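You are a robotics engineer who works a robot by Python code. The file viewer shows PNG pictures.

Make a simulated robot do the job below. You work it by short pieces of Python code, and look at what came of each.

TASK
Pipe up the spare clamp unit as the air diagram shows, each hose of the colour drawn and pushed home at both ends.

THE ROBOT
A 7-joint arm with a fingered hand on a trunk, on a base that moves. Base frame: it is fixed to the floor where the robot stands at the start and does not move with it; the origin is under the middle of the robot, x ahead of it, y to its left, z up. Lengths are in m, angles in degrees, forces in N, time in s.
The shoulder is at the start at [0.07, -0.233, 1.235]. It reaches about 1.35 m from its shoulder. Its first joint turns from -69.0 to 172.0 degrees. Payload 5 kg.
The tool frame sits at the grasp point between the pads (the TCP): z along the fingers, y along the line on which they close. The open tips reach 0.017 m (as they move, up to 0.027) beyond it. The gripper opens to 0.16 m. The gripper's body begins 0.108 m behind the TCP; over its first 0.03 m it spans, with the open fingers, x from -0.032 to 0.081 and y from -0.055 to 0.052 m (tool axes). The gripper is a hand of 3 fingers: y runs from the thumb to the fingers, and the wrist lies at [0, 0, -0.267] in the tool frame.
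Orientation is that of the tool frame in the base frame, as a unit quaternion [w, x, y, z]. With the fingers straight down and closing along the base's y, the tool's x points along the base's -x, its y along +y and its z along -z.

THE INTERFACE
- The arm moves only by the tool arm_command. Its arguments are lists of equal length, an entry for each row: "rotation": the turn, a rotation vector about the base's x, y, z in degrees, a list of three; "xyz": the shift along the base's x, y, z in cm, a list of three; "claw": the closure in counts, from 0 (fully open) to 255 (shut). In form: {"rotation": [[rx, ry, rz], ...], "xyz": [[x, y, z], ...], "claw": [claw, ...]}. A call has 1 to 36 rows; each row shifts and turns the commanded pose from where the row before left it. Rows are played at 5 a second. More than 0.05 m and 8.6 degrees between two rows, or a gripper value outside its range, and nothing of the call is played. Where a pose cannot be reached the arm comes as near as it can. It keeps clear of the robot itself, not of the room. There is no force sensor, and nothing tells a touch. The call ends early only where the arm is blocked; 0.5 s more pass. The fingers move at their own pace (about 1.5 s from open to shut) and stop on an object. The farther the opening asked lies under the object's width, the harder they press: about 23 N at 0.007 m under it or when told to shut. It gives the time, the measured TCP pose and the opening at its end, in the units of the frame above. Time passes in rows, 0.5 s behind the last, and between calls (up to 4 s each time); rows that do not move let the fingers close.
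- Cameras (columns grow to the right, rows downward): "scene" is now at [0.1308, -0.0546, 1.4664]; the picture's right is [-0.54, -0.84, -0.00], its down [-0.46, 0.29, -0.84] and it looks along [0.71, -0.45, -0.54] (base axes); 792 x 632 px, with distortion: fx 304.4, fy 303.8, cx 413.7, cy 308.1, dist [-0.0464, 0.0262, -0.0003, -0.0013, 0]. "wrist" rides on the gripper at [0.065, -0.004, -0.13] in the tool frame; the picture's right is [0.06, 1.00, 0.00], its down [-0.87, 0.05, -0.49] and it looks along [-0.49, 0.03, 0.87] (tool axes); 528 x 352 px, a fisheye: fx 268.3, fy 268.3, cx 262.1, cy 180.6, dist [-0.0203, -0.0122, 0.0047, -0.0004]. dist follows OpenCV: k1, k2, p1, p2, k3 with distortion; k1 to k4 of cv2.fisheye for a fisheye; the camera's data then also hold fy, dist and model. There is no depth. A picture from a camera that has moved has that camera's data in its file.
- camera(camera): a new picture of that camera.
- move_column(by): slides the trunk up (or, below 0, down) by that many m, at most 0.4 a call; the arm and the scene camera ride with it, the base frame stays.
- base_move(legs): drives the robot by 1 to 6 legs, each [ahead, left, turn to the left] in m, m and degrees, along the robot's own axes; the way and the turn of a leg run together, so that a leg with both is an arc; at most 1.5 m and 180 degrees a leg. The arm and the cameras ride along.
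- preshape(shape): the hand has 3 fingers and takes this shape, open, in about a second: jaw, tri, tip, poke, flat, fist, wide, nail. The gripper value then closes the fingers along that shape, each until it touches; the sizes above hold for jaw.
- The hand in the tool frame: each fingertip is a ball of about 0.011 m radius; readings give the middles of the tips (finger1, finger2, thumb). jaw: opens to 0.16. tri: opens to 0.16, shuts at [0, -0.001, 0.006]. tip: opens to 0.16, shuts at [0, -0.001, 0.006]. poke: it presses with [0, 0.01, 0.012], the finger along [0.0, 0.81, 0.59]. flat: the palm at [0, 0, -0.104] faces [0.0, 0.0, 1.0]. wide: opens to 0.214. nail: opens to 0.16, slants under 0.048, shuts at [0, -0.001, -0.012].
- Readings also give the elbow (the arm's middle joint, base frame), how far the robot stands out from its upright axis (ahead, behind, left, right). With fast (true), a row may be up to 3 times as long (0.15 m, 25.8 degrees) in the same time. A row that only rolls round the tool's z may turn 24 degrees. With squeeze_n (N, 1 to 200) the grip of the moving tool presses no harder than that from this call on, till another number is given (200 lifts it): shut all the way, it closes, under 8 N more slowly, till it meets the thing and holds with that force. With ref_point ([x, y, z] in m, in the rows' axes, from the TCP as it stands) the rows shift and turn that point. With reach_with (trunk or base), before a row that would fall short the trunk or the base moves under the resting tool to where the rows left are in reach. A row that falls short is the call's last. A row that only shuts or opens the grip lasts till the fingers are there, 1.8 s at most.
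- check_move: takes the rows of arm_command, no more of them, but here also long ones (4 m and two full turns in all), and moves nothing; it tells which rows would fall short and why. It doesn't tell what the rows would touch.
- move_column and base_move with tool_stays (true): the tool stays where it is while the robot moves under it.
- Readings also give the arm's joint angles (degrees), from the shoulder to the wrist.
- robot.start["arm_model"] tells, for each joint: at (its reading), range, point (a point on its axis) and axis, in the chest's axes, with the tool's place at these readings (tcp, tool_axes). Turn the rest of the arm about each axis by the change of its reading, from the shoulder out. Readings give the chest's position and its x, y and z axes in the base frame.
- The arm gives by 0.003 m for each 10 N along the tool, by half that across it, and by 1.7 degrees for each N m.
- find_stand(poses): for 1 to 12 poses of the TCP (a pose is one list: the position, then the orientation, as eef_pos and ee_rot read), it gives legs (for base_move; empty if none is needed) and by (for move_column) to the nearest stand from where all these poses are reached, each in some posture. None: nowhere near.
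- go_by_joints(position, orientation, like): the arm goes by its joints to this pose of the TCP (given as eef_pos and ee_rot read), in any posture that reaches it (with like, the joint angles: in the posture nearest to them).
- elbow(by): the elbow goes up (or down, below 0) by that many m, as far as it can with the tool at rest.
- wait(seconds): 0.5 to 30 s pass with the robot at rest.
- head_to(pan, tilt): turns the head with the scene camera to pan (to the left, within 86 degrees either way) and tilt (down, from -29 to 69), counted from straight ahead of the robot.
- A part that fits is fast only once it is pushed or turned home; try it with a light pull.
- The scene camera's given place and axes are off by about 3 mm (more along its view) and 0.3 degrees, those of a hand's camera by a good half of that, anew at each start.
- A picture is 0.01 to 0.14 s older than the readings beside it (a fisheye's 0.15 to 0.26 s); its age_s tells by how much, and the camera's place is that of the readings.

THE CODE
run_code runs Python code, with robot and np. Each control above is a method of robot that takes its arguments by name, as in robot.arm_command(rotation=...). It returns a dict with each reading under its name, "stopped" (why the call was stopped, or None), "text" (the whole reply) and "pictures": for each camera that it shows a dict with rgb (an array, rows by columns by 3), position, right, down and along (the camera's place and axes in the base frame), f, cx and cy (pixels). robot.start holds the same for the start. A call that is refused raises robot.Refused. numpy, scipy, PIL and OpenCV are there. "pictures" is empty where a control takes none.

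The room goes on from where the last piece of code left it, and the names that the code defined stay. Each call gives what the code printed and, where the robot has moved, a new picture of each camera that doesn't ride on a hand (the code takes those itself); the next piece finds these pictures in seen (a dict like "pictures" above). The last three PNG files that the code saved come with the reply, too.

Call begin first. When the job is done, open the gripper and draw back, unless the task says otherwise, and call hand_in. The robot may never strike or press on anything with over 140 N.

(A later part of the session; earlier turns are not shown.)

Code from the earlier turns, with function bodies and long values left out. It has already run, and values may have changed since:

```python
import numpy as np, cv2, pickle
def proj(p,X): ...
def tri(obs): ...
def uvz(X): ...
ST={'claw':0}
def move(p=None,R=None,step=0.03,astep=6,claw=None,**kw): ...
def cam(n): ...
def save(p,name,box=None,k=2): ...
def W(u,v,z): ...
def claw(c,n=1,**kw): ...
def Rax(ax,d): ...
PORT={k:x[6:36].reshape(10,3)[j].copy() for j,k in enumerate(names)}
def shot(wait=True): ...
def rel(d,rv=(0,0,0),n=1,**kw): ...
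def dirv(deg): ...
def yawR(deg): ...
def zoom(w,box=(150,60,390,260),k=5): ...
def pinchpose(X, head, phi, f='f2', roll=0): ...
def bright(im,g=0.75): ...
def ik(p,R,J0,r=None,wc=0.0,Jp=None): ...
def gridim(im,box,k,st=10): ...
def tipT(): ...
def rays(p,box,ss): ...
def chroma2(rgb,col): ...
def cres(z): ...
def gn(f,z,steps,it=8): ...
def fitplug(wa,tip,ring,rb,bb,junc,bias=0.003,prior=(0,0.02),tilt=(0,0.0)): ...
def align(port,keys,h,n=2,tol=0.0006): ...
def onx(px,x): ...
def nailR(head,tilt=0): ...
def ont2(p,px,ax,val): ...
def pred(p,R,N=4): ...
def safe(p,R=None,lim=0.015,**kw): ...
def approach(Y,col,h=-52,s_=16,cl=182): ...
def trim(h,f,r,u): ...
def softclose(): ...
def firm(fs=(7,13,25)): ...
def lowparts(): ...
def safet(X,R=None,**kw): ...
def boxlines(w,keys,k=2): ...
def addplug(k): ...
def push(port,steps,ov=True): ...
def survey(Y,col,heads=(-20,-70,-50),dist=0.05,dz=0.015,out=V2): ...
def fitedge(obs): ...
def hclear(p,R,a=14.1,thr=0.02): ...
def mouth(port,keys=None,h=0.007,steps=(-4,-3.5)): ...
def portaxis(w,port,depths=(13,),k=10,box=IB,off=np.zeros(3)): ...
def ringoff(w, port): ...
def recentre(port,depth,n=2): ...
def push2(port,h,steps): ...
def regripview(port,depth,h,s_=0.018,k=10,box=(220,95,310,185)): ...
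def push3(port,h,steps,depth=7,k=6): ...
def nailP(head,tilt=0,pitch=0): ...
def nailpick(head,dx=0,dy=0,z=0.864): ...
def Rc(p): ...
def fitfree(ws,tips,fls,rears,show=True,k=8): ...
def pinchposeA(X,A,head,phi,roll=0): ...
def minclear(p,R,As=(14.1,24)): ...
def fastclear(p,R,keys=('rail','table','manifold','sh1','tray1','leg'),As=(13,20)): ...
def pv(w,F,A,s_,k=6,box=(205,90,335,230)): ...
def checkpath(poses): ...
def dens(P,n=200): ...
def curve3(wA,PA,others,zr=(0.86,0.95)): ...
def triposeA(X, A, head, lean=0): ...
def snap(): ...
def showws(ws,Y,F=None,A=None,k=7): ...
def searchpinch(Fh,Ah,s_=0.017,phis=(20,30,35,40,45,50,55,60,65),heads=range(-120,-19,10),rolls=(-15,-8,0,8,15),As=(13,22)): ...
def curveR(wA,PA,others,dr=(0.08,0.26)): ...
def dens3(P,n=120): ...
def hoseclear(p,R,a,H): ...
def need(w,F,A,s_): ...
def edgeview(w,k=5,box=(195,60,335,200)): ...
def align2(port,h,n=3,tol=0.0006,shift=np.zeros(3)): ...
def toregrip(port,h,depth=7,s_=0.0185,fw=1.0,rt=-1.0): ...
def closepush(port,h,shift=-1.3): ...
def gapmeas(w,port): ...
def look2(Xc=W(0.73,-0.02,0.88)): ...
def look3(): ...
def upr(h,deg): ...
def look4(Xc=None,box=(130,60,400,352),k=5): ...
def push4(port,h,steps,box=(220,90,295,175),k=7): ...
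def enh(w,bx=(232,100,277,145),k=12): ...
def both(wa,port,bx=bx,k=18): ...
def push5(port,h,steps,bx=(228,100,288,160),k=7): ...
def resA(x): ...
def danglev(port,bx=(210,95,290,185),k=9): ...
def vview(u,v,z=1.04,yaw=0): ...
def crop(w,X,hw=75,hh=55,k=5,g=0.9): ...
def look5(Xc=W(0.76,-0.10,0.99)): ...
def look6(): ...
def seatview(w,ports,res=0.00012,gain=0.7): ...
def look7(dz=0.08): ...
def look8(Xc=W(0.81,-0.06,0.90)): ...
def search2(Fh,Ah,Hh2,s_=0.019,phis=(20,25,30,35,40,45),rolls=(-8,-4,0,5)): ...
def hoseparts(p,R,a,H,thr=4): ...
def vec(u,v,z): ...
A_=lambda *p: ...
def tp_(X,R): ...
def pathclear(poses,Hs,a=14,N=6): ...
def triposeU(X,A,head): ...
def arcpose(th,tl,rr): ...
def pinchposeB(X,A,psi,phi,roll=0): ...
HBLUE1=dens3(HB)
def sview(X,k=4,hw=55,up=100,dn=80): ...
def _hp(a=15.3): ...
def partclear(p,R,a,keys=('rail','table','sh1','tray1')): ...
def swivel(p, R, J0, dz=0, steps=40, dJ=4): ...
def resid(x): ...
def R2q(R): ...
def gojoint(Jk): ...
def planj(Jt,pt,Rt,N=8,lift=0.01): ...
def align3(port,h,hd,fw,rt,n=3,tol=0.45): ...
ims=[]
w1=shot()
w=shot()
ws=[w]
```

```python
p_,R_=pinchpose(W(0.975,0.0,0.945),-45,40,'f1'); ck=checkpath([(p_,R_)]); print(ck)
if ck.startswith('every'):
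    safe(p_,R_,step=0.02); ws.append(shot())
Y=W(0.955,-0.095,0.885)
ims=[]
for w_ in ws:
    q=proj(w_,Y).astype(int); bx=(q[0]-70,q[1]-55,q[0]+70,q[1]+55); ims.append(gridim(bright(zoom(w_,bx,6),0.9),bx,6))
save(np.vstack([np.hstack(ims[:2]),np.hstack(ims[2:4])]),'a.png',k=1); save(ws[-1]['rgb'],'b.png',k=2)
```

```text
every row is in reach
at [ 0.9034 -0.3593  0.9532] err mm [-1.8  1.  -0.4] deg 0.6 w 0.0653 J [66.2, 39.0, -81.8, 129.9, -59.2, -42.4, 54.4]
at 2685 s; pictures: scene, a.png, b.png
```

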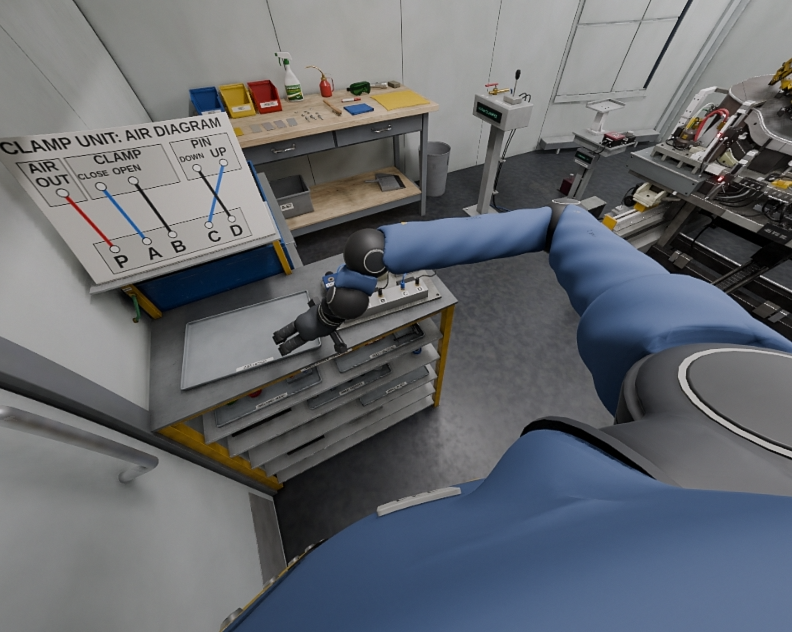

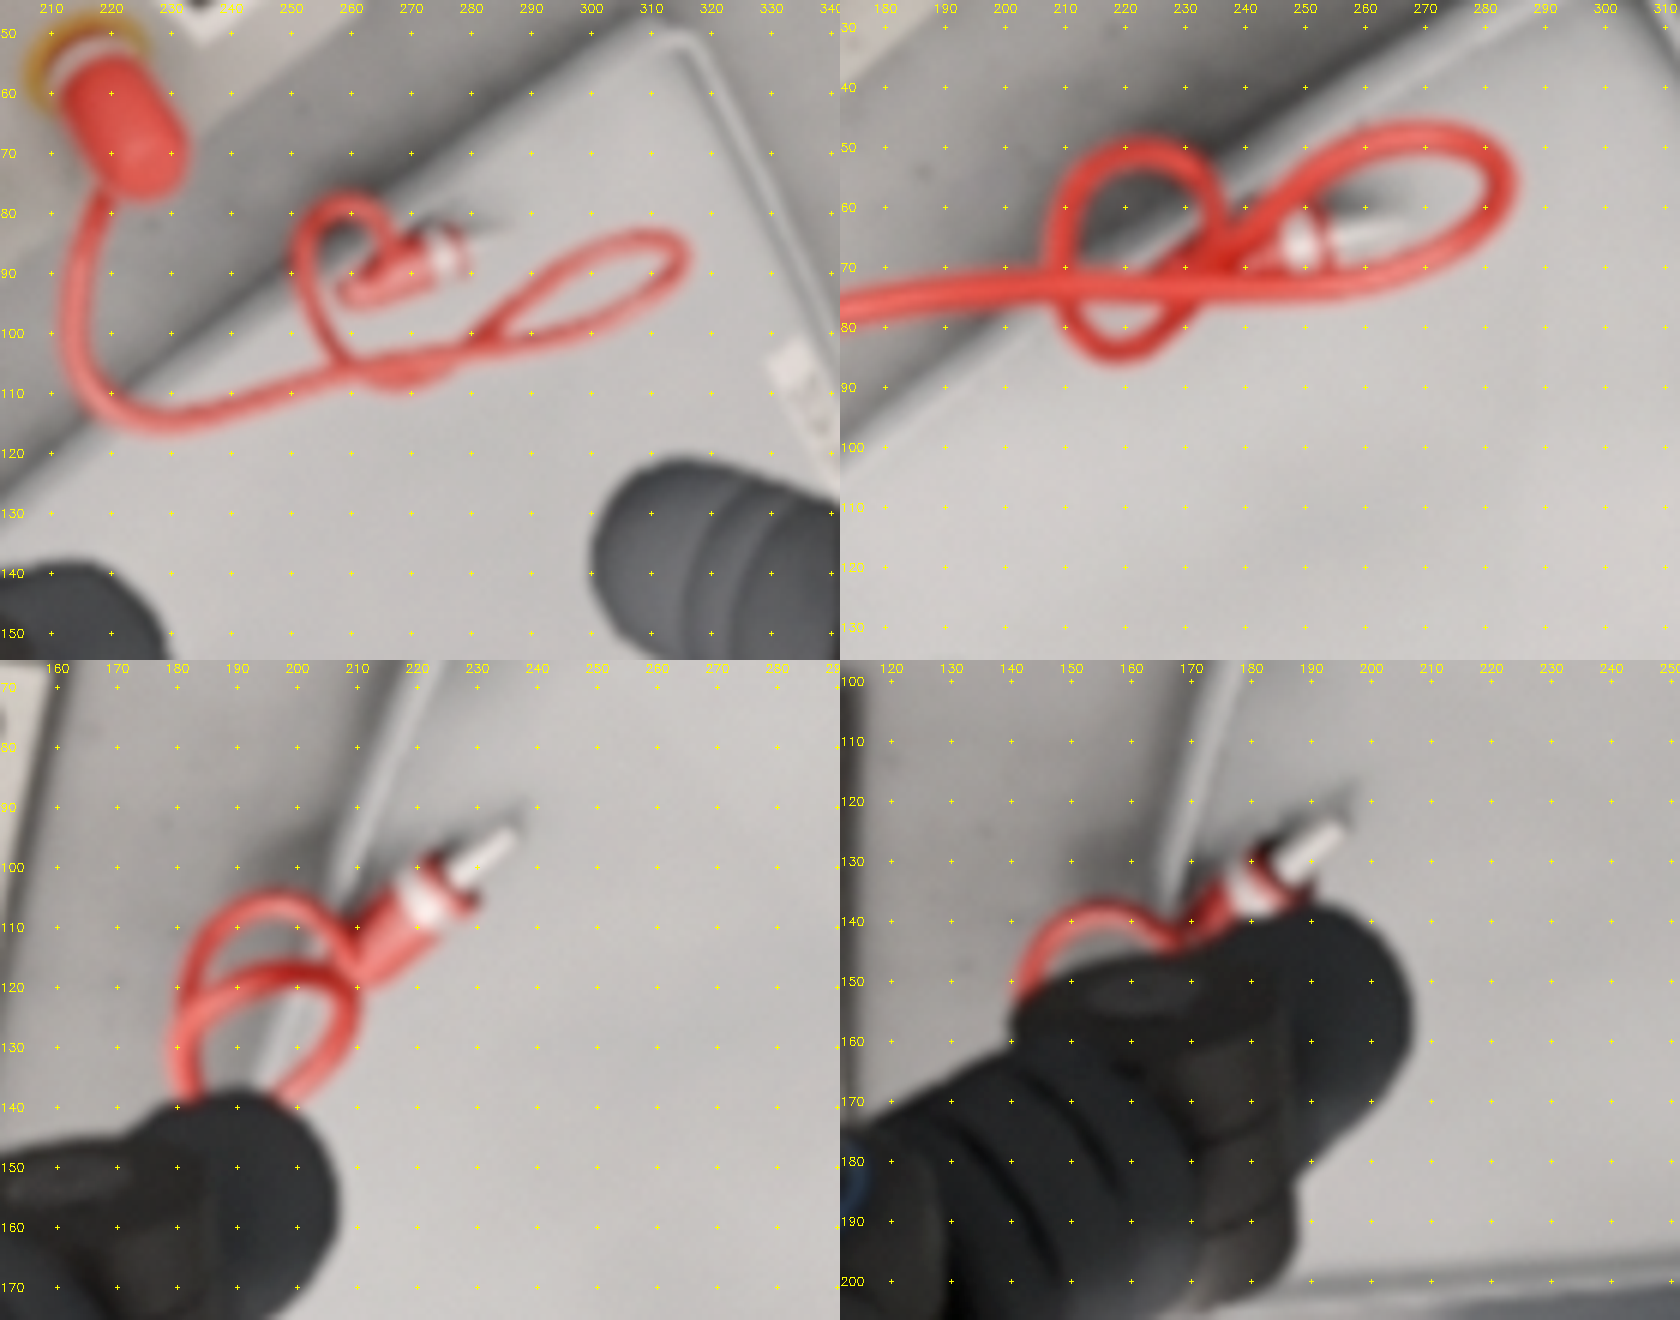

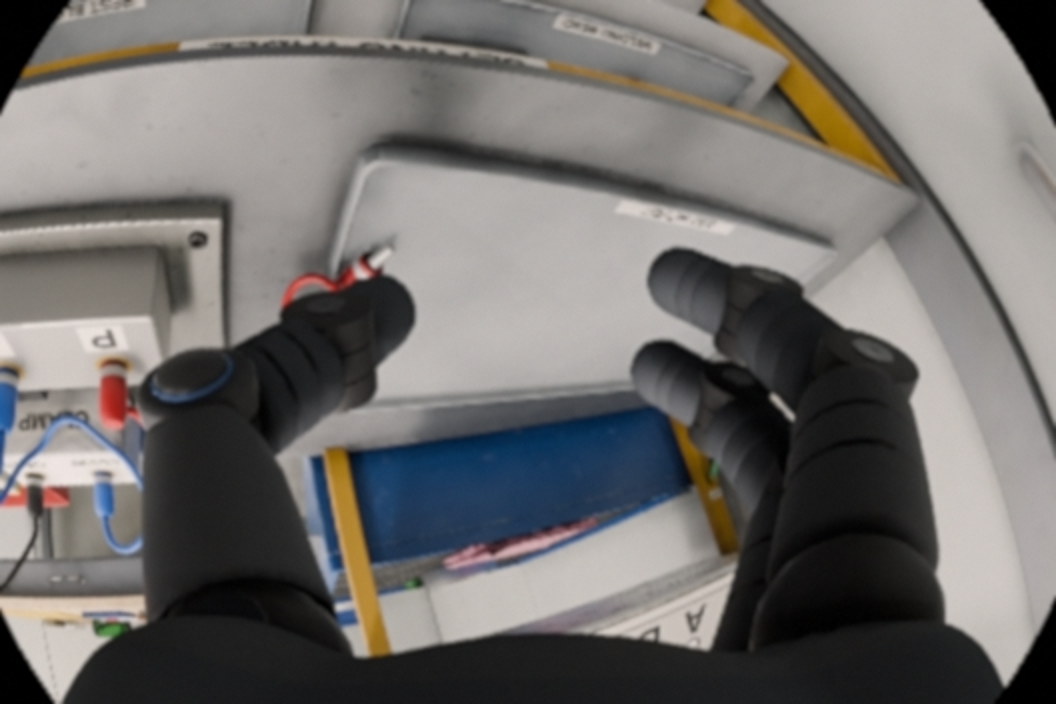

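```python
T,r1=tri([(ws[1],np.array([262.5,64])),(ws[2],np.array([236,94.])),(ws[3],np.array([195.5,123]))]); F,r2=tri([(ws[0],np.array([277.5,86.5])),(ws[1],np.array([252.5,66])),(ws[2],np.array([225.5,102.5])),(ws[3],np.array([185.5,132]))]); B,r3=tri([(ws[0],np.array([260,92.])),(ws[2],np.array([208,117.]))])
print(uvz(T),r1,uvz(F),r2,uvz(B),r3)
P0=[(219,76),(214,90),(214,104),(220,113),(230,115),(245,111),(260,106),(280,102),(298,99),(310,93),(315,87),(309,84),(299,88),(289,95),(280,102),(269,108),(260,105),(254,96),(251,86),(254,80),(260,78),(265,82),(266,87),(261,92)]
P1=[(135,25),(130,50),(128,68),(135,79),(150,82),(175,77),(205,73),(235,73),(258,72),(272,68),(282,60),(281,51),(270,48),(258,51),(247,59),(236,69),(227,79),(219,84),(212,80),(208,68),(211,56),(222,50),(232,55),(236,63),(231,71)]
HR=[]
for i,q in enumerate(P0):
    j=int(round(i*(len(P1)-1)/(len(P0)-1))); seg=np.array(P1[max(0,j-2):j+3],float)
    HR.append(curveR(ws[0],[q],[(ws[1],seg)],dr=(0.12,0.32))[0])
HR=np.array(HR); print('length',np.linalg.norm(np.diff(HR,axis=0),axis=1).sum())
im=ws[2]['rgb'].copy(); bx=(70,80,260,200); im=bright(zoom(ws[2],bx,7),0.9)
for x in (proj(ws[2],HR)-bx[:2]+.5)*7: cv2.circle(im,tuple(int(v) for v in x),3,(0,255,0),-1)
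save(im,'a.png',k=1)
```

```text
[ 0.9656 -0.0751  0.8651] [array([0.4, 0.7]), array([-0.7, -0. ]), array([ 0. , -0.4])] [ 0.9565 -0.0818  0.8713] [array([-0.5,  0.5]), array([0.9, 0.1]), array([-0.3, -0.7]), array([-0.2,  0.2])] [ 0.9442 -0.1011  0.8731] [array([0.1, 0.7]), array([-0.4, -0.8])]
(219, 76) [ 0.843  -0.1049  0.924 ] 0.2
(214, 90) [ 0.85   -0.1162  0.925 ] 0.1
(214, 104) [ 0.8555 -0.1236  0.9319] 0.2
(220, 113) [ 0.8709 -0.1283  0.9292] 0.0
(230, 115) [ 0.8714 -0.1211  0.9381] 0.1
(245, 111) [ 0.8799 -0.1104  0.9377] 0.1
(260, 106) [ 0.8929 -0.0996  0.9328] 0.1
(280, 102) [ 0.9107 -0.0846  0.9288] 0.1
(298, 99) [ 0.9224 -0.0694  0.9298] 0.1
(310, 93) [ 0.9232 -0.0564  0.9319] 0.1
(315, 87) [ 0.9134 -0.0496  0.9368] 0.0
(309, 84) [ 0.9138 -0.0522  0.9296] 0.1
(299, 88) [ 0.9058 -0.0622  0.9327] 0.1
(289, 95) [ 0.9083 -0.0736  0.9304] 0.1
(280, 102) [ 0.9118 -0.0847  0.9279] 0.0
(269, 108) [ 0.9172 -0.0976  0.9214] 0.1
(260, 105) [ 0.9158 -0.1035  0.9123] 0.0
(254, 96) [ 0.9134 -0.1034  0.8996] 0.1
(251, 86) [ 0.916  -0.1009  0.8829] 0.1
(254, 80) [ 0.9209 -0.0953  0.8734] 0.1
(260, 78) [ 0.9361 -0.0903  0.8617] 1.8
(265, 82) [ 0.9287 -0.0874  0.8789] 0.0
(266, 87) [ 0.9398 -0.0909  0.8757] 0.1
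(261, 92) [ 0.945  -0.0998  0.8723] 0.6
length 0.3276681154562278
at 2685 s; pictures: a.png
```

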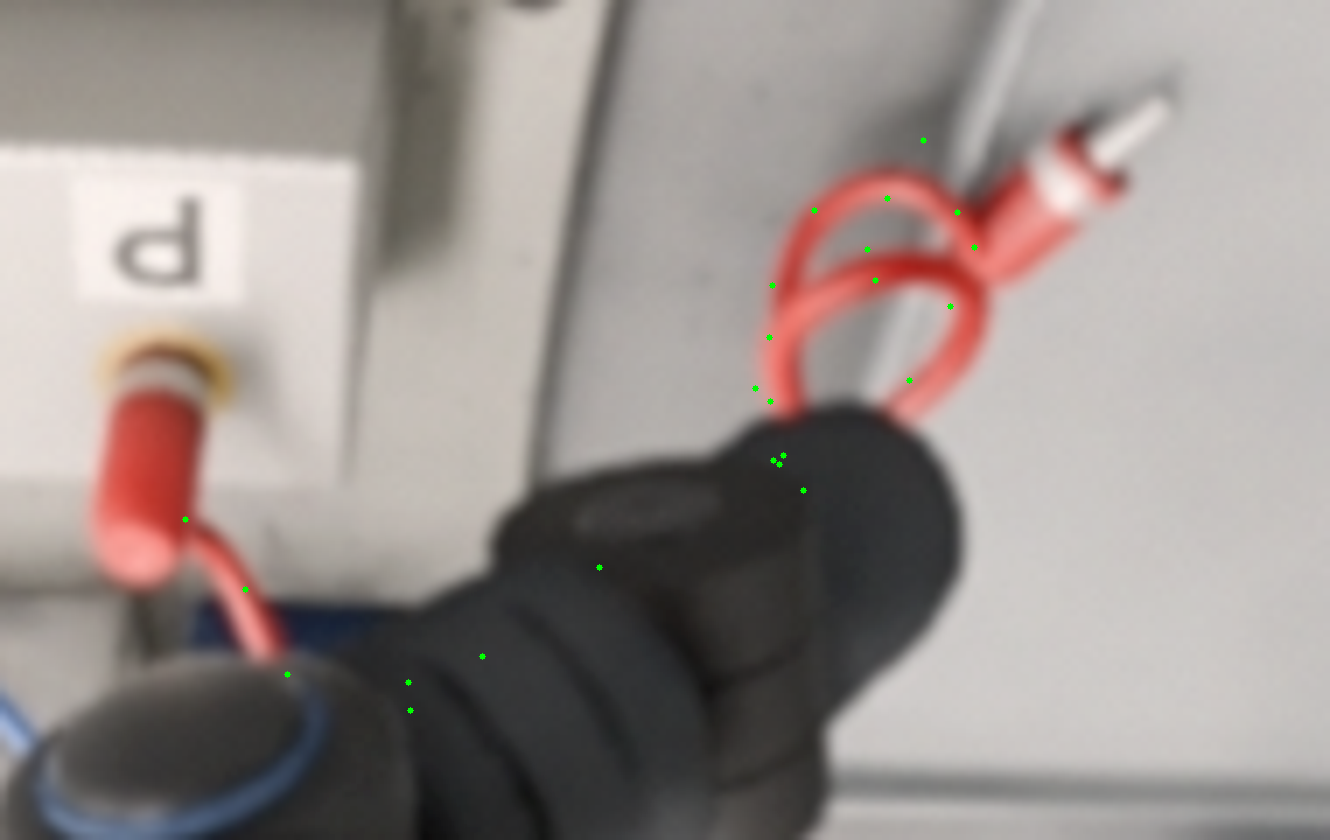

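```python
HRd=dens3(np.delete(HR,[3,11,20],0))
J=np.array(ST['r']['joint angles'])
def cageR(deg,tilt): 
    R_=yawR(deg); return Rax(R_[:,1],tilt)@R_
for Xc in (W(0.886,-0.105,0.935),W(0.894,-0.099,0.933)):
  for deg in (105,120,132):
    for tilt in (-25,-12,0,12):
        R_=cageR(deg,tilt); p_=Xc-R_@np.array([0,0,-0.013])
        Jx,er=ik(p_,R_,J,wc=1.0)
        print(uvz(Xc)[0].round(3),deg,tilt,'z',uvz(R_[:,2]).round(2),'box %.0f'%fastclear(p_,R_,('manifold','plP','air','table'),(13,25)),hoseparts(p_,R_,25,HRd,3),hoseclear(p_,R_,25,HBLUE1)[0],Jx.round(0),round(er,1))
```

```text
0.886 105 -25 z [ 0.41  0.11 -0.91] box 3 {'f2tip': (np.float64(-1.4), np.float64(0.93)), 'f2dj': (np.float64(2.9), np.float64(0.933))} 32.1 [  88.   37. -103.  100.  -57.   12.  -39.] 0.0
0.886 105 -12 z [ 0.2   0.05 -0.98] box -1 {'f2dj': (np.float64(1.0), np.float64(0.933))} 53.4 [  95.   30. -111.  101.  -61.    7.  -32.] 0.0
0.886 105 0 z [ 0.  0. -1.] box -2 {'f2dj': (np.float64(2.2), np.float64(0.932))} 64.9 [ 101.   22. -118.  101.  -64.    5.  -26.] 0.0
0.886 105 12 z [-0.2  -0.05 -0.98] box 1 {'f2dj': (np.float64(2.0), np.float64(0.932))} 65.6 [ 105.   12. -126.  100.  -67.    5.  -19.] 0.0
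0.886 120 -25 z [ 0.37  0.21 -0.91] box -1 {} 40.1 [  91.   33. -107.   96.  -59.   20.  -54.] 0.0
0.886 120 -12 z [ 0.18  0.1  -0.98] box -3 {} 49.7 [  96.   28. -113.   99.  -62.   11.  -47.] 0.0
0.886 120 0 z [ 0.  0. -1.] box -4 {} 56.9 [ 101.   22. -118.  101.  -64.    5.  -41.] 0.0
0.886 120 12 z [-0.18 -0.1  -0.98] box -1 {} 57.3 [ 105.   14. -125.  102.  -67.    1.  -33.] 0.0
0.886 132 -25 z [ 0.31  0.28 -0.91] box -3 {} 27.4 [  94.   30. -111.   93.  -60.   25.  -65.] 0.0
0.886 132 -12 z [ 0.15  0.14 -0.98] box -4 {} 38.1 [  97.   26. -114.   98.  -62.   14.  -59.] 0.0
0.886 132 0 z [ 0.  0. -1.] box -4 {} 44.7 [ 101.   22. -118.  101.  -64.    5.  -53.] 0.0
0.886 132 12 z [-0.15 -0.14 -0.98] box -4 {'f1tip': (np.float64(2.7), np.float64(0.924))} 49.3 [ 104.   15. -124.  104.  -66.   -2.  -45.] 0.0
0.894 105 -25 z [ 0.41  0.11 -0.91] box 5 {'f2tip': (np.float64(-1.3), np.float64(0.93)), 'f2dj': (np.float64(-0.7), np.float64(0.935))} 28.5 [  88.   36. -103.  101.  -57.   11.  -38.] 0.0
0.894 105 -12 z [ 0.2   0.05 -0.98] box 6 {'f2tip': (np.float64(1.5), np.float64(0.931)), 'f2dj': (np.float64(1.5), np.float64(0.934))} 49.3 [  95.   29. -111.  102.  -61.    7.  -31.] 0.0
0.894 105 0 z [ 0.  0. -1.] box 3 {'f2dj': (np.float64(1.3), np.float64(0.934))} 72.4 [ 101.   21. -118.  102.  -64.    5.  -25.] 0.0
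0.894 105 12 z [-0.2  -0.05 -0.98] box 1 {'f2dj': (np.float64(-0.8), np.float64(0.935))} 75.4 [ 105.   12. -126.  100.  -67.    5.  -18.] 0.0
0.894 120 -25 z [ 0.37  0.21 -0.91] box 4 {'f2tip': (np.float64(-0.6), np.float64(0.932)), 'ttip': (np.float64(2.7), np.float64(0.912))} 43.2 [  91.   33. -107.   97.  -59.   19.  -53.] 0.0
0.894 120 -12 z [ 0.18  0.1  -0.98] box 1 {} 59.1 [  96.   28. -112.  100.  -61.   11.  -46.] 0.0
0.894 120 0 z [ 0.  0. -1.] box -0 {} 66.5 [ 101.   21. -118.  102.  -64.    5.  -40.] 0.0
0.894 120 12 z [-0.18 -0.1  -0.98] box -1 {} 67.0 [ 105.   13. -125.  103.  -67.    1.  -32.] 0.0
0.894 132 -25 z [ 0.31  0.28 -0.91] box 2 {'ttip': (np.float64(-1.6), np.float64(0.912))} 26.0 [  93.   29. -111.   93.  -60.   25.  -65.] 0.0
0.894 132 -12 z [ 0.15  0.14 -0.98] box -1 {'ttip': (np.float64(0.5), np.float64(0.912))} 47.5 [  97.   26. -114.   98.  -62.   14.  -58.] 0.0
0.894 132 0 z [ 0.  0. -1.] box -1 {} 54.2 [ 101.   21. -118.  102.  -64.    5.  -52.] 0.0
0.894 132 12 z [-0.15 -0.14 -0.98] box -1 {} 58.5 [ 104.   14. -124.  104.  -66.   -2.  -44.] 0.0
at 2685 s; pictures: none, as the robot has not moved
```

```python
Xc=W(0.891,-0.102,0.933); Rcg=cageR(118,-15); pcg=Xc-Rcg@np.array([0,0,-0.009])
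print(fastclear(pcg,Rcg,('manifold','plP','air','table'),(13,25)),hoseparts(pcg,Rcg,25,HRd,3))
p1=ST['p']+[0,0,0.05]; p2=pcg+[0,0,0.065]
ck=checkpath([(p1,ST['R']),(p2,Rcg),(pcg,Rcg)]); print(ck); print(pathclear([(p1,ST['R']),(p2,Rcg),(pcg,Rcg)],[HRd,HBLUE1],a=25))
if ck.startswith('every'):
    claw(205); safe(p1); safe(p2,Rcg,step=0.02,astep=6)
    w=shot(); im=cv2.resize(w['rgb'],None,fx=2,fy=2,interpolation=cv2.INTER_CUBIC)
    for x in (proj(w,HR)+.5)*2: cv2.circle(im,tuple(int(v) for v in x),2,(0,255,0),-1)
    save(im,'b.png',k=1)
```

```text
0.8081035184043994 {'f2tip': (np.float64(2.7), np.float64(0.931))}
every row is in reach
[(np.float64(34.7), 'tdj'), (np.float64(31.7), 'f1nail'), (np.float64(0.1), 'f2tip')]
claw 205 w 0.0318 [[0.0153, 0.027, 0.0068], [-0.0143, 0.0253, 0.0066], [-0.0001, -0.0274, 0.0042]]
at [ 0.903  -0.3597  1.0045] err mm [-0.4 -0.4  1. ] deg 0.3 w 0.0302 J [70.9, 38.4, -79.9, 132.1, -65.2, -38.8, 61.8]
at [ 0.7946 -0.4209  0.989 ] err mm [ 0.7  0.3 -0.3] deg 0.2 w 0.0302 J [95.6, 31.6, -101.3, 102.0, -70.2, 13.3, -45.2]
at 2692 s; pictures: scene, b.png
```

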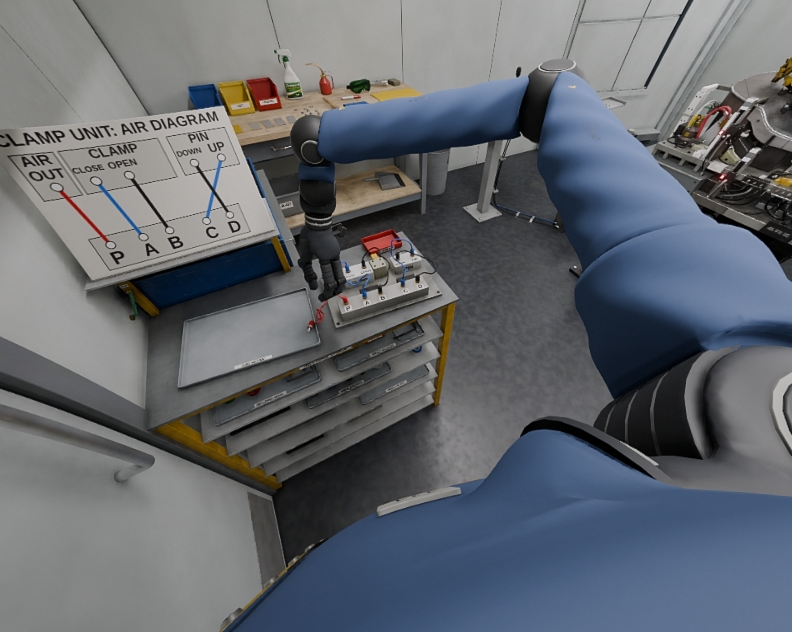

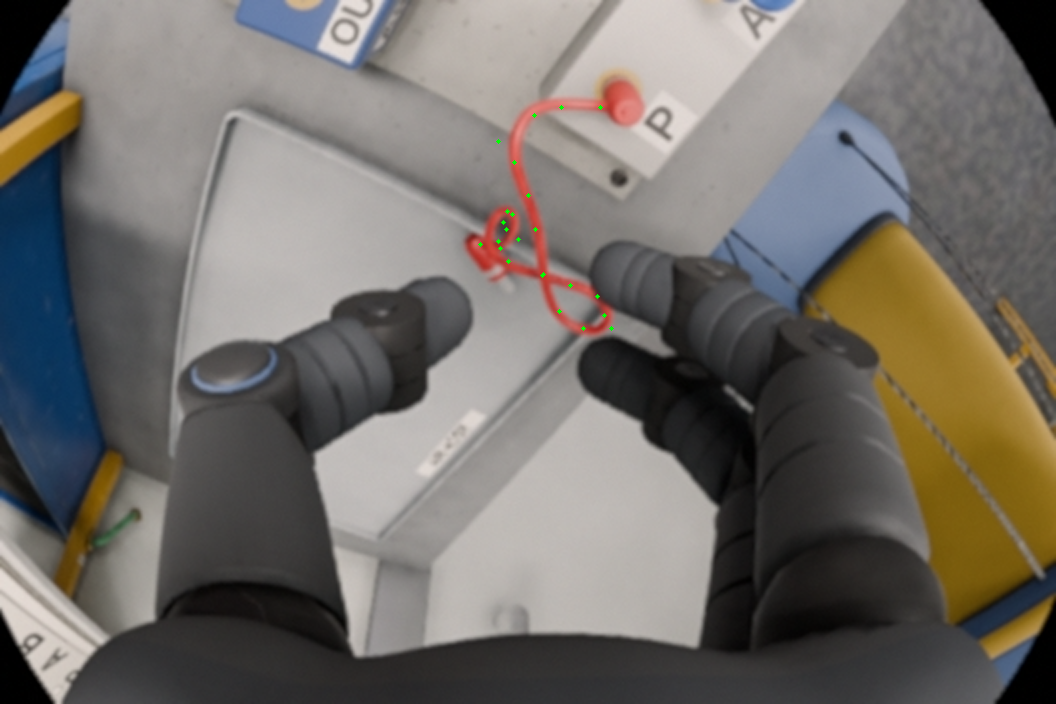

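```python
def wv(w,H=None,k=2):
    im=cv2.resize(w['rgb'],None,fx=k,fy=k,interpolation=cv2.INTER_CUBIC)
    if H is not None:
        for x in (proj(w,H)+.5)*k: cv2.circle(im,tuple(int(v) for v in x),2,(0,255,0),-1)
    return im
move(pcg+[0,0,0.02],Rcg,step=0.012); w1=shot()
move(pcg+[0,0,0.001],Rcg,step=0.006); w=shot()
bx=(180,60,360,240); save(np.hstack([bright(zoom(w1,bx,4),0.9),bright(zoom(w,bx,4),0.9)]),'a.png',k=1)
```

```text
at [ 0.7944 -0.4198  0.9437] err mm [ 0.5  1.4 -0.6] deg 0.2 w 0.0302 J [91.7, 31.3, -102.5, 100.6, -68.0, 10.0, -47.0]
at [ 0.7944 -0.4225  0.9257] err mm [ 0.5 -1.3  0.4] deg 0.6 w 0.0302 J [90.5, 30.7, -103.0, 99.4, -67.6, 9.3, -47.2]
at 2695 s; pictures: scene, a.png
```

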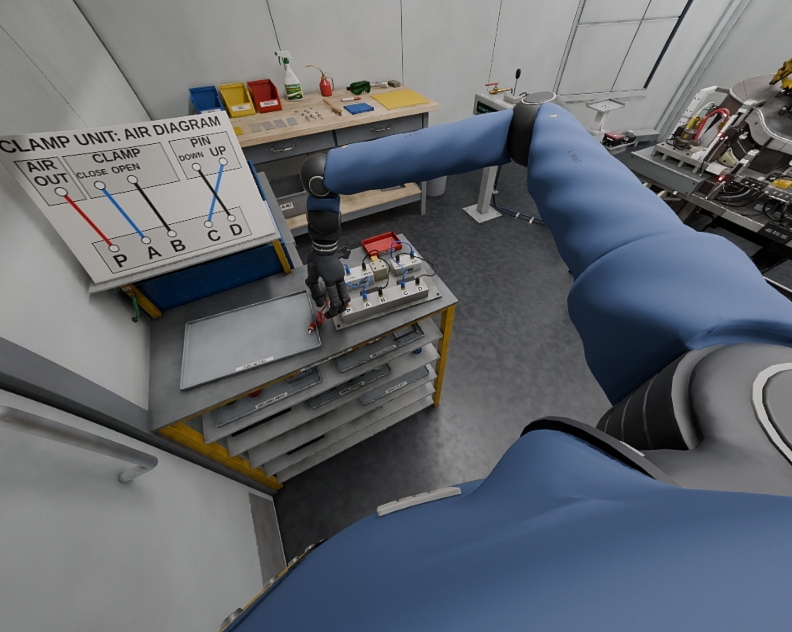

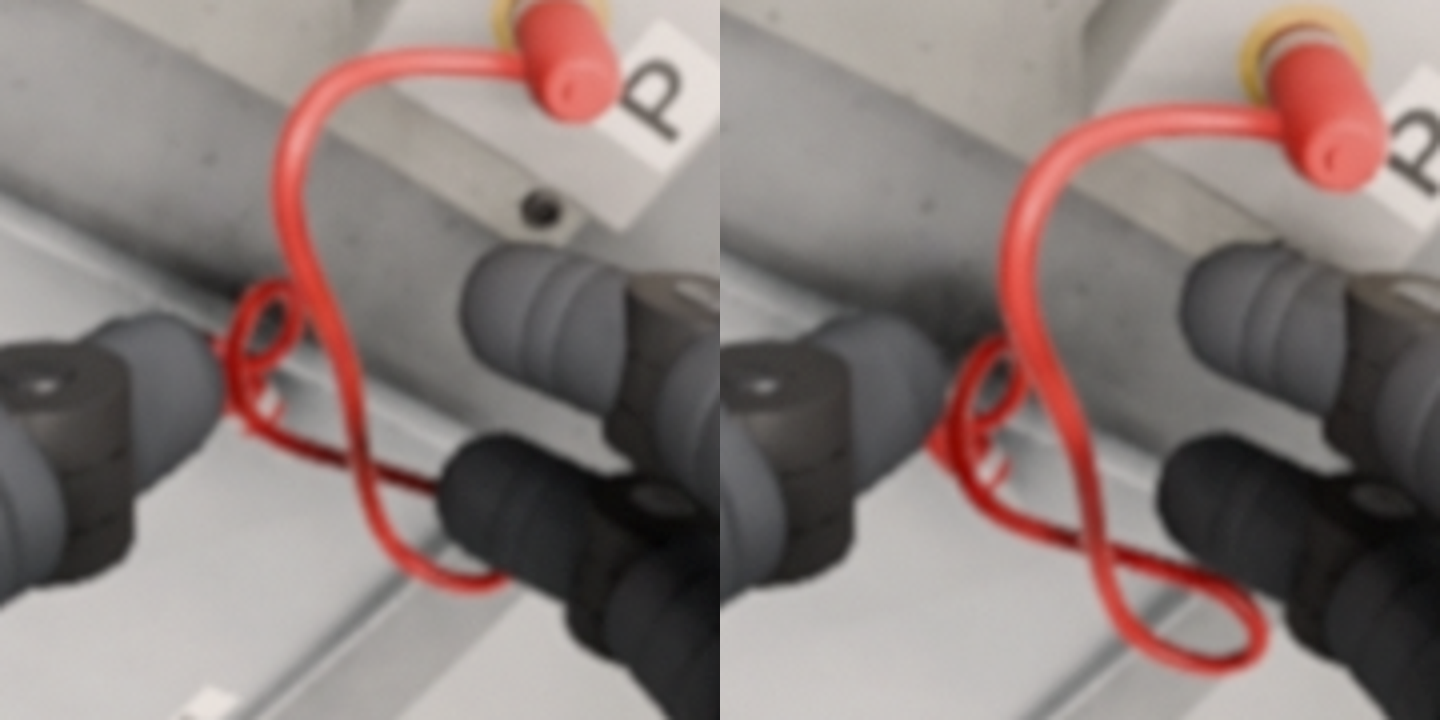

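```python
claw(228,squeeze_n=4); w1=shot(); claw(250,n=2,squeeze_n=4); w2=shot(); rel([0,0,0.015],n=3); w=shot()
bx=(190,60,340,240); save(np.hstack([bright(zoom(x,bx,4),0.9) for x in (w1,w2,w)]),'a.png',k=1)
```

```text
claw 228 w 0.0163 [[0.0137, 0.0184, 0.0056], [-0.0148, 0.018, 0.006], [-0.0001, -0.0193, 0.0047]]
claw 250 w 0.0048 [[0.0151, 0.0133, 0.0055], [-0.0153, 0.0118, 0.0059], [0.0, -0.0144, 0.0049]]
at 2700 s; pictures: scene, a.png
```

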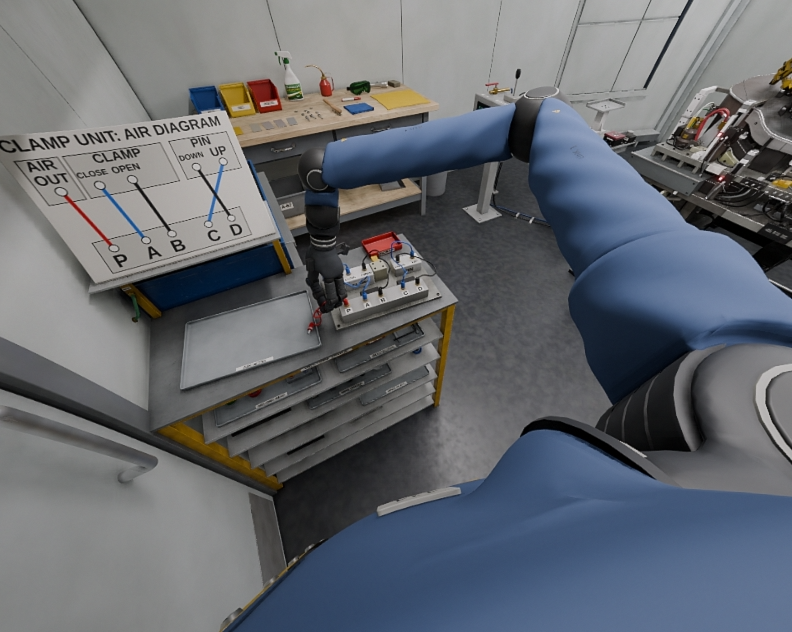

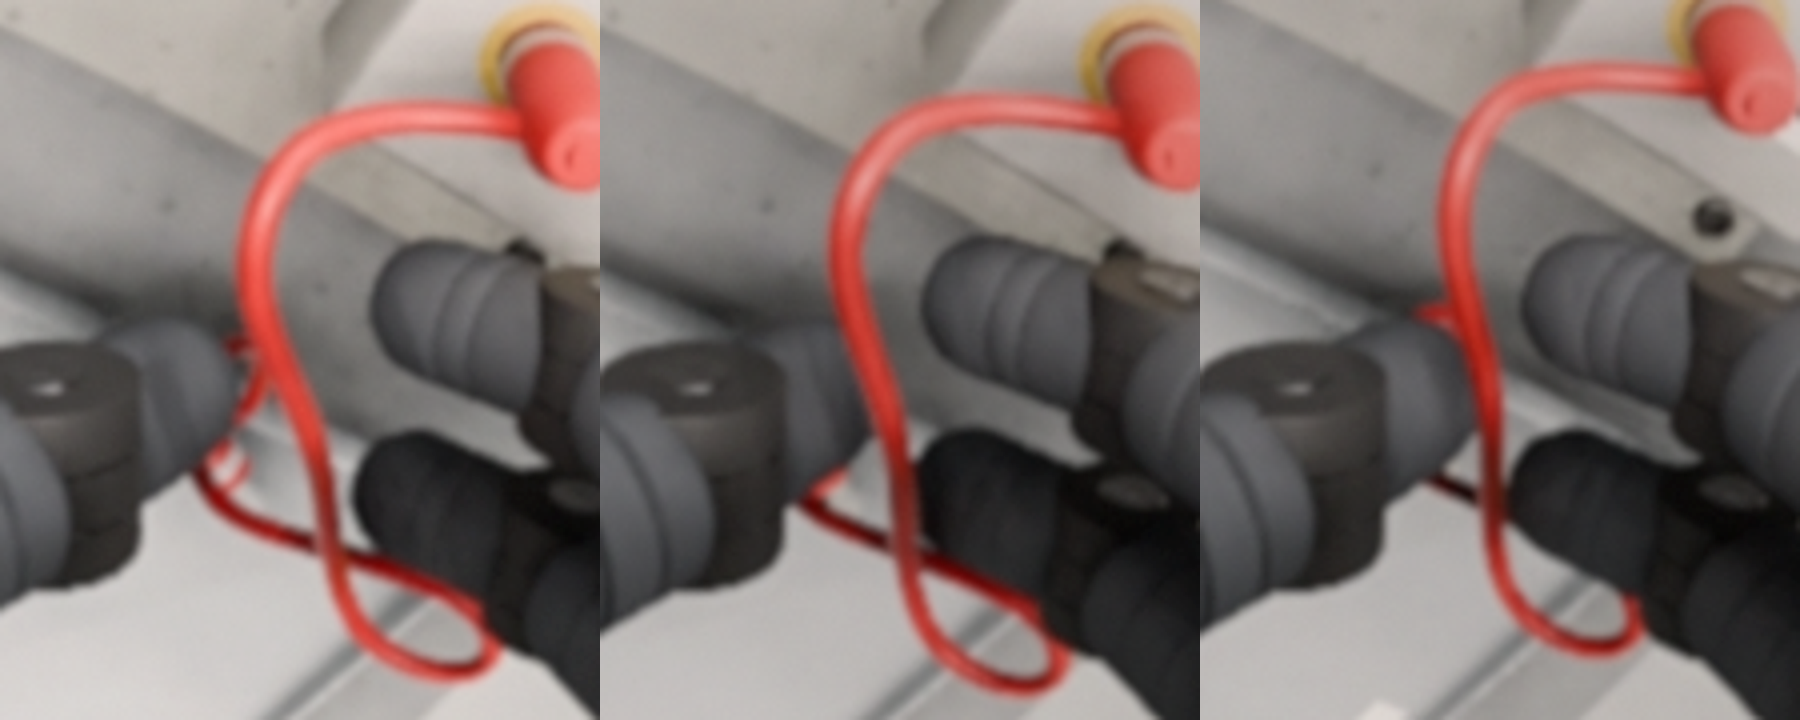

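```python
claw(236,squeeze_n=4); rel([0,0,-0.016],n=3); w1=shot(); claw(255,n=3,squeeze_n=5); claw(255,n=2,squeeze_n=8); w2=shot(); rel([0,0,0.015],n=3); w=shot(); print(ST['r']['fingertips'],uvz(ST['p']))
bx=(190,60,340,240); save(np.hstack([bright(zoom(x,bx,4),0.9) for x in (w1,w2,w)]),'a.png',k=1)
```

```text
claw 236 w 0.012 [[0.0147, 0.0167, 0.0066], [-0.0152, 0.0152, 0.006], [-0.0004, -0.0184, 0.0057]]
claw 255 w 0.0 [[0.0157, 0.0051, 0.0063], [-0.0151, 0.0071, 0.0066], [0.0005, -0.0064, 0.0059]]
claw 255 w 0.0 [[0.0155, 0.0037, 0.0056], [-0.0148, 0.0062, 0.005], [0.0005, -0.0064, 0.0059]]
[[0.0155, 0.0037, 0.0056], [-0.0148, 0.0062, 0.005], [0.0005, -0.0064, 0.0059]] [ 0.8935 -0.1001  0.939 ]
at 2707 s; pictures: scene, a.png
```

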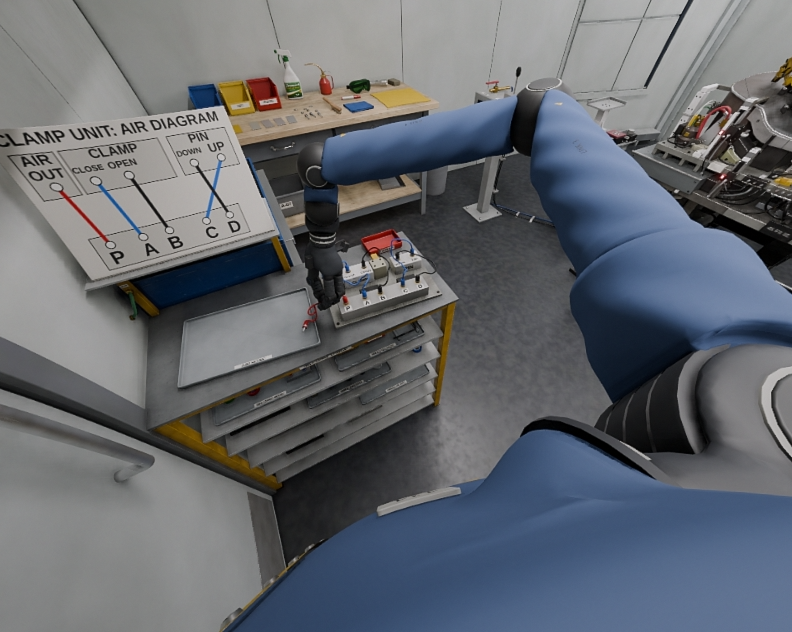

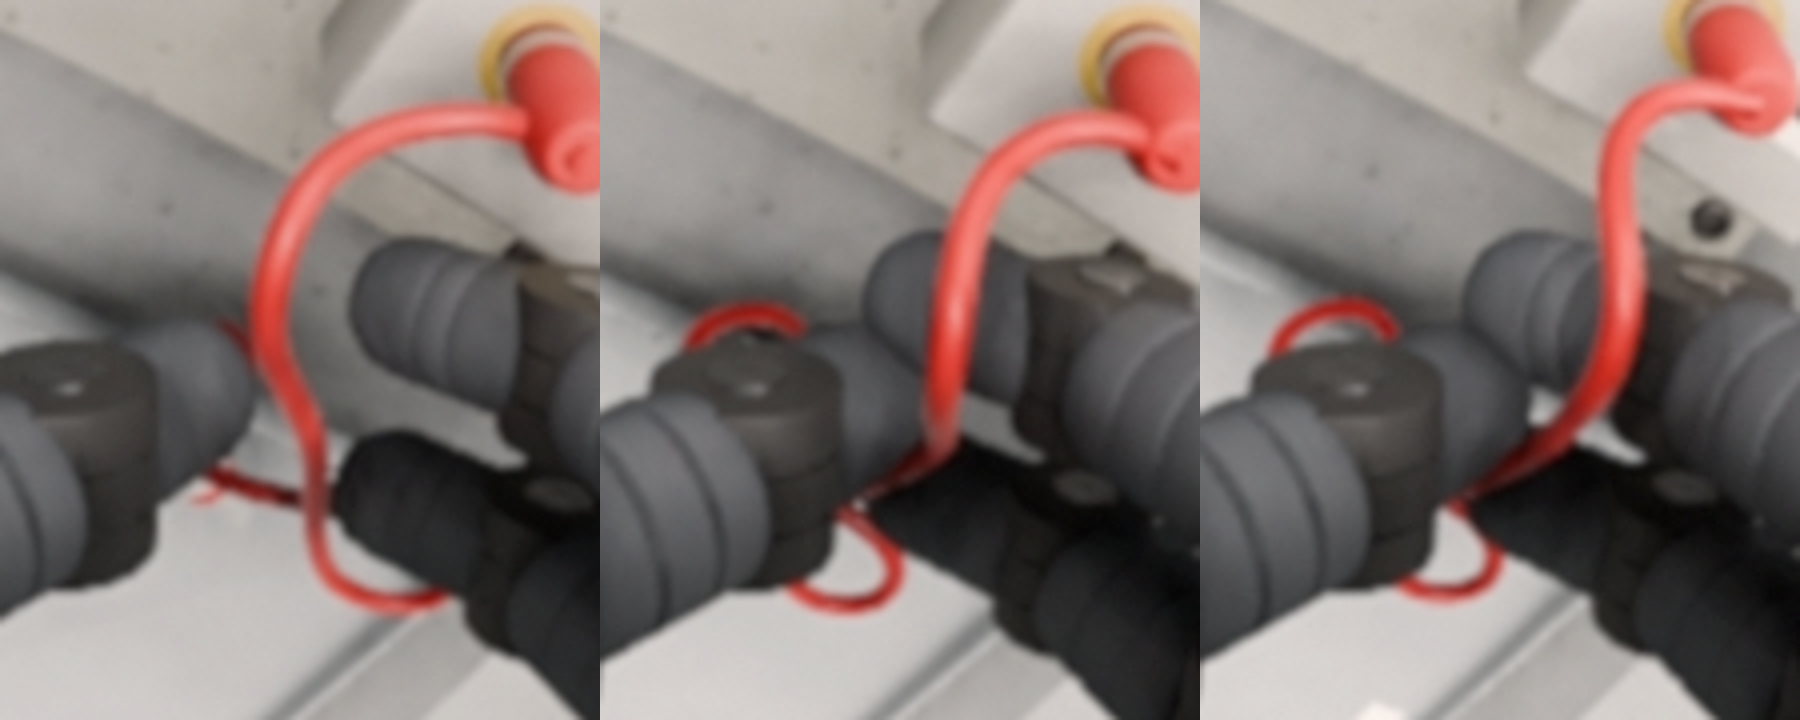

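```python
claw(255,n=2,squeeze_n=3)
Ptop=PORT['P']+[0,0,0.026]
def cagepose(ang,rad,z,tilt=-15,off=90):
    R_=cageR(ang+off,tilt); X=Ptop+dirv(ang)*rad; X[2]=z; return X,R_
poses=[cagepose(25,0.062,0.965,-15,105),cagepose(50,0.065,0.968,-12,98),cagepose(70,0.068,0.965,-8,92)]
ck=checkpath(poses+[cagepose(85,0.12,0.965,-5,85),cagepose(88,0.18,0.95,0,80)]); print(ck)
ims=[]
if ck.startswith('every'):
    for p_,R_ in poses:
        safe(p_,R_,step=0.008,astep=4); w=shot(); ims.append(bright(zoom(w,(150,30,380,260),2),0.9))
    save(np.hstack(ims),'a.png',k=1); print(ST['r']['fingertips'])
    s=cam('scene'); q=proj(s,W(0.9,-0.05,0.9)).astype(int); bx=(q[0]-50,q[1]-40,q[0]+50,q[1]+40); save(gridim(bright(zoom(s,bx,8),0.8),bx,8),'b.png',k=1)
```

```text
claw 255 w 0.0 [[0.0155, 0.0056, 0.006], [-0.0142, 0.0058, 0.0066], [0.0005, -0.0064, 0.0059]]
every row is in reach
pred {'h_manifold': 0.019, 'h_plP': 0.017} [  95.   31. -104.  103.  -69.   14.  -56.]
at [ 0.8083 -0.3943  0.9663] err mm [2.3 0.3 1.3] deg 0.3 w 0.0 J [96.0, 30.6, -104.3, 103.8, -69.2, 14.1, -54.7]
at [ 0.7992 -0.3693  0.967 ] err mm [-2.  -1.9 -1. ] deg 0.4 w 0.0 J [98.8, 29.2, -107.5, 105.9, -71.4, 15.2, -70.3]
at [ 0.7864 -0.3462  0.9664] err mm [-2.8  1.3  1.4] deg 0.2 w 0.0 J [102.0, 28.8, -111.7, 110.5, -70.3, 11.7, -80.4]
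[[0.0153, 0.0049, 0.007], [-0.0148, 0.0064, 0.0058], [0.0005, -0.0064, 0.0059]]
at 2713 s; pictures: scene, a.png, b.png
```

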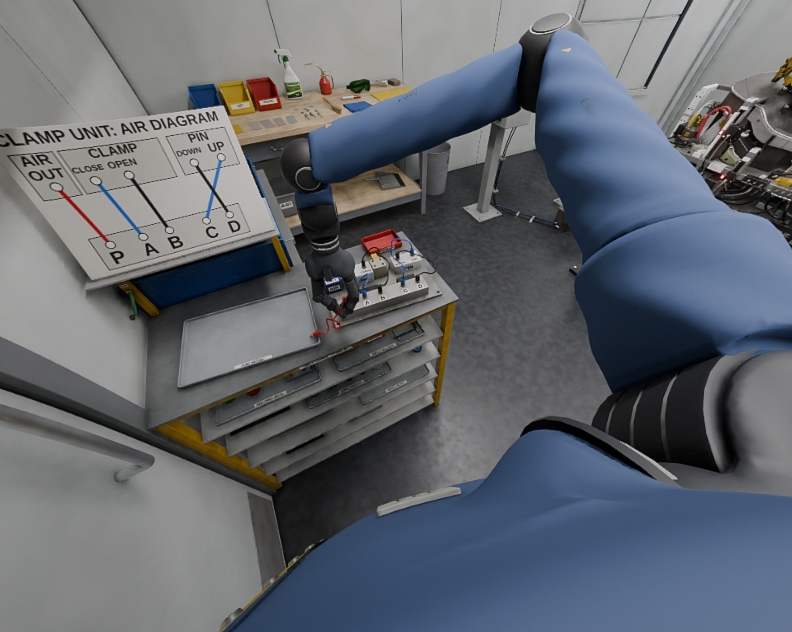

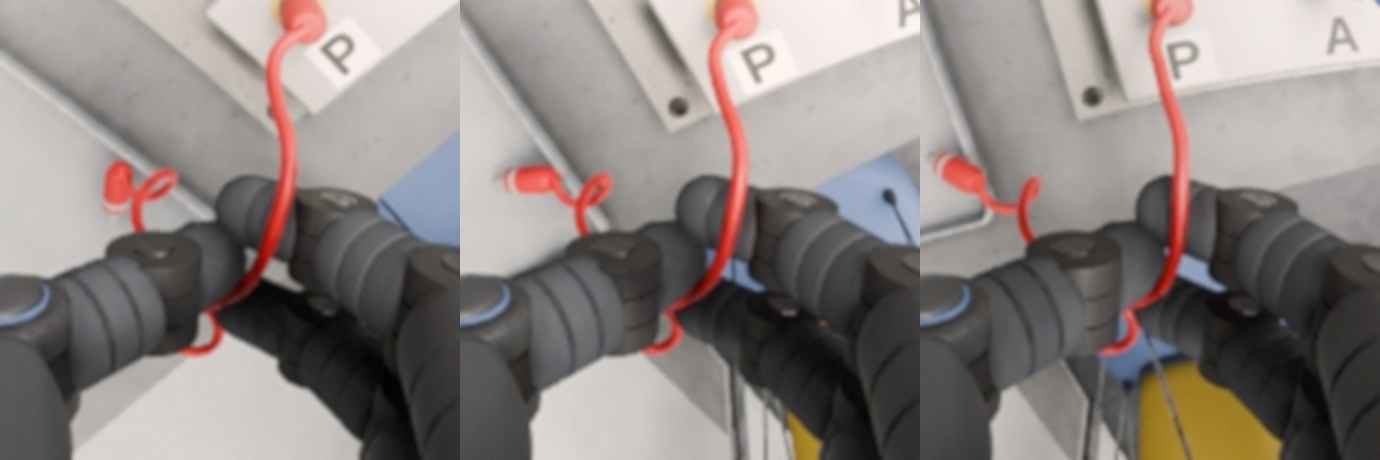

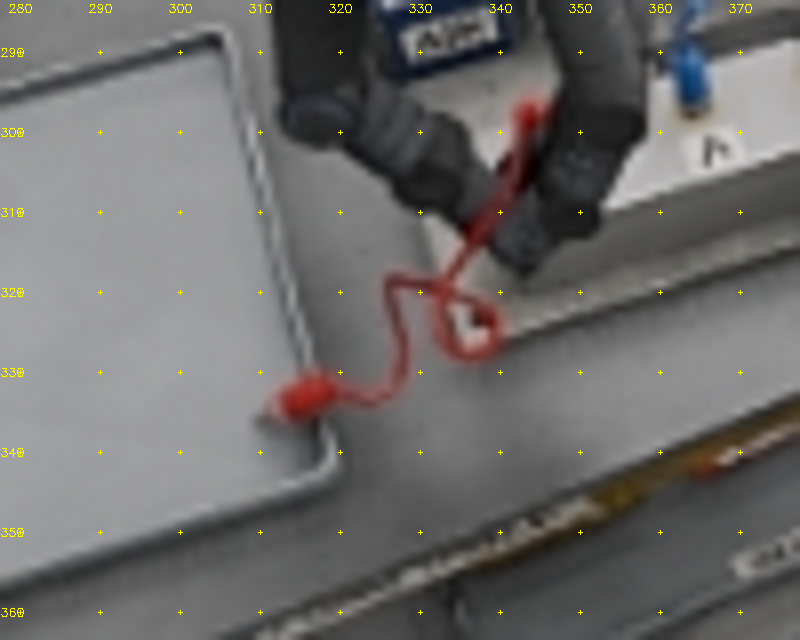

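```python
ims=[];ims2=[]
def sc_(Y=W(0.88,-0.02,0.9),k=4,hw=50,hh=55):
    s=cam('scene'); q=proj(s,Y).astype(int); bx=(q[0]-hw,q[1]-hh,q[0]+hw,q[1]+hh); return bright(zoom(s,bx,k),0.8)
for ang,rad in ((74,0.083),(77,0.098),(80,0.113)):
    p_,R_=cagepose(ang,rad,0.966,-7,90); move(p_,R_,step=0.004,astep=3); w=shot(); ims.append(bright(zoom(w,(160,0,360,230),2),0.9)); ims2.append(sc_()); print(ST['r']['fingertips'])
save(np.vstack([np.hstack(ims),np.hstack(ims2)]),'a.png',k=1)
```

```text
at [ 0.7962 -0.3343  0.965 ] err mm [ 1.6 -1.8 -1. ] deg 0.2 w 0.0 J [102.0, 28.6, -111.6, 112.6, -70.3, 10.3, -80.1]
[[0.0152, 0.0062, 0.0071], [-0.0148, 0.0064, 0.0058], [0.0005, -0.0064, 0.0059]]
at [ 0.798  -0.3203  0.9643] err mm [-1.6 -2.7 -1.7] deg 0.4 w 0.0 J [102.1, 29.1, -111.6, 114.7, -70.5, 9.9, -81.3]
[[0.0152, 0.0062, 0.0071], [-0.0148, 0.0064, 0.0058], [0.0005, -0.0064, 0.0059]]
at [ 0.8062 -0.2992  0.968 ] err mm [3.1 2.8 2. ] deg 0.1 w 0.0 J [102.4, 29.1, -111.5, 117.4, -70.8, 9.3, -82.0]
[[0.0152, 0.0062, 0.0071], [-0.0151, 0.004, 0.0057], [-0.0006, -0.0064, 0.005]]
at 2721 s; pictures: scene, a.png
```

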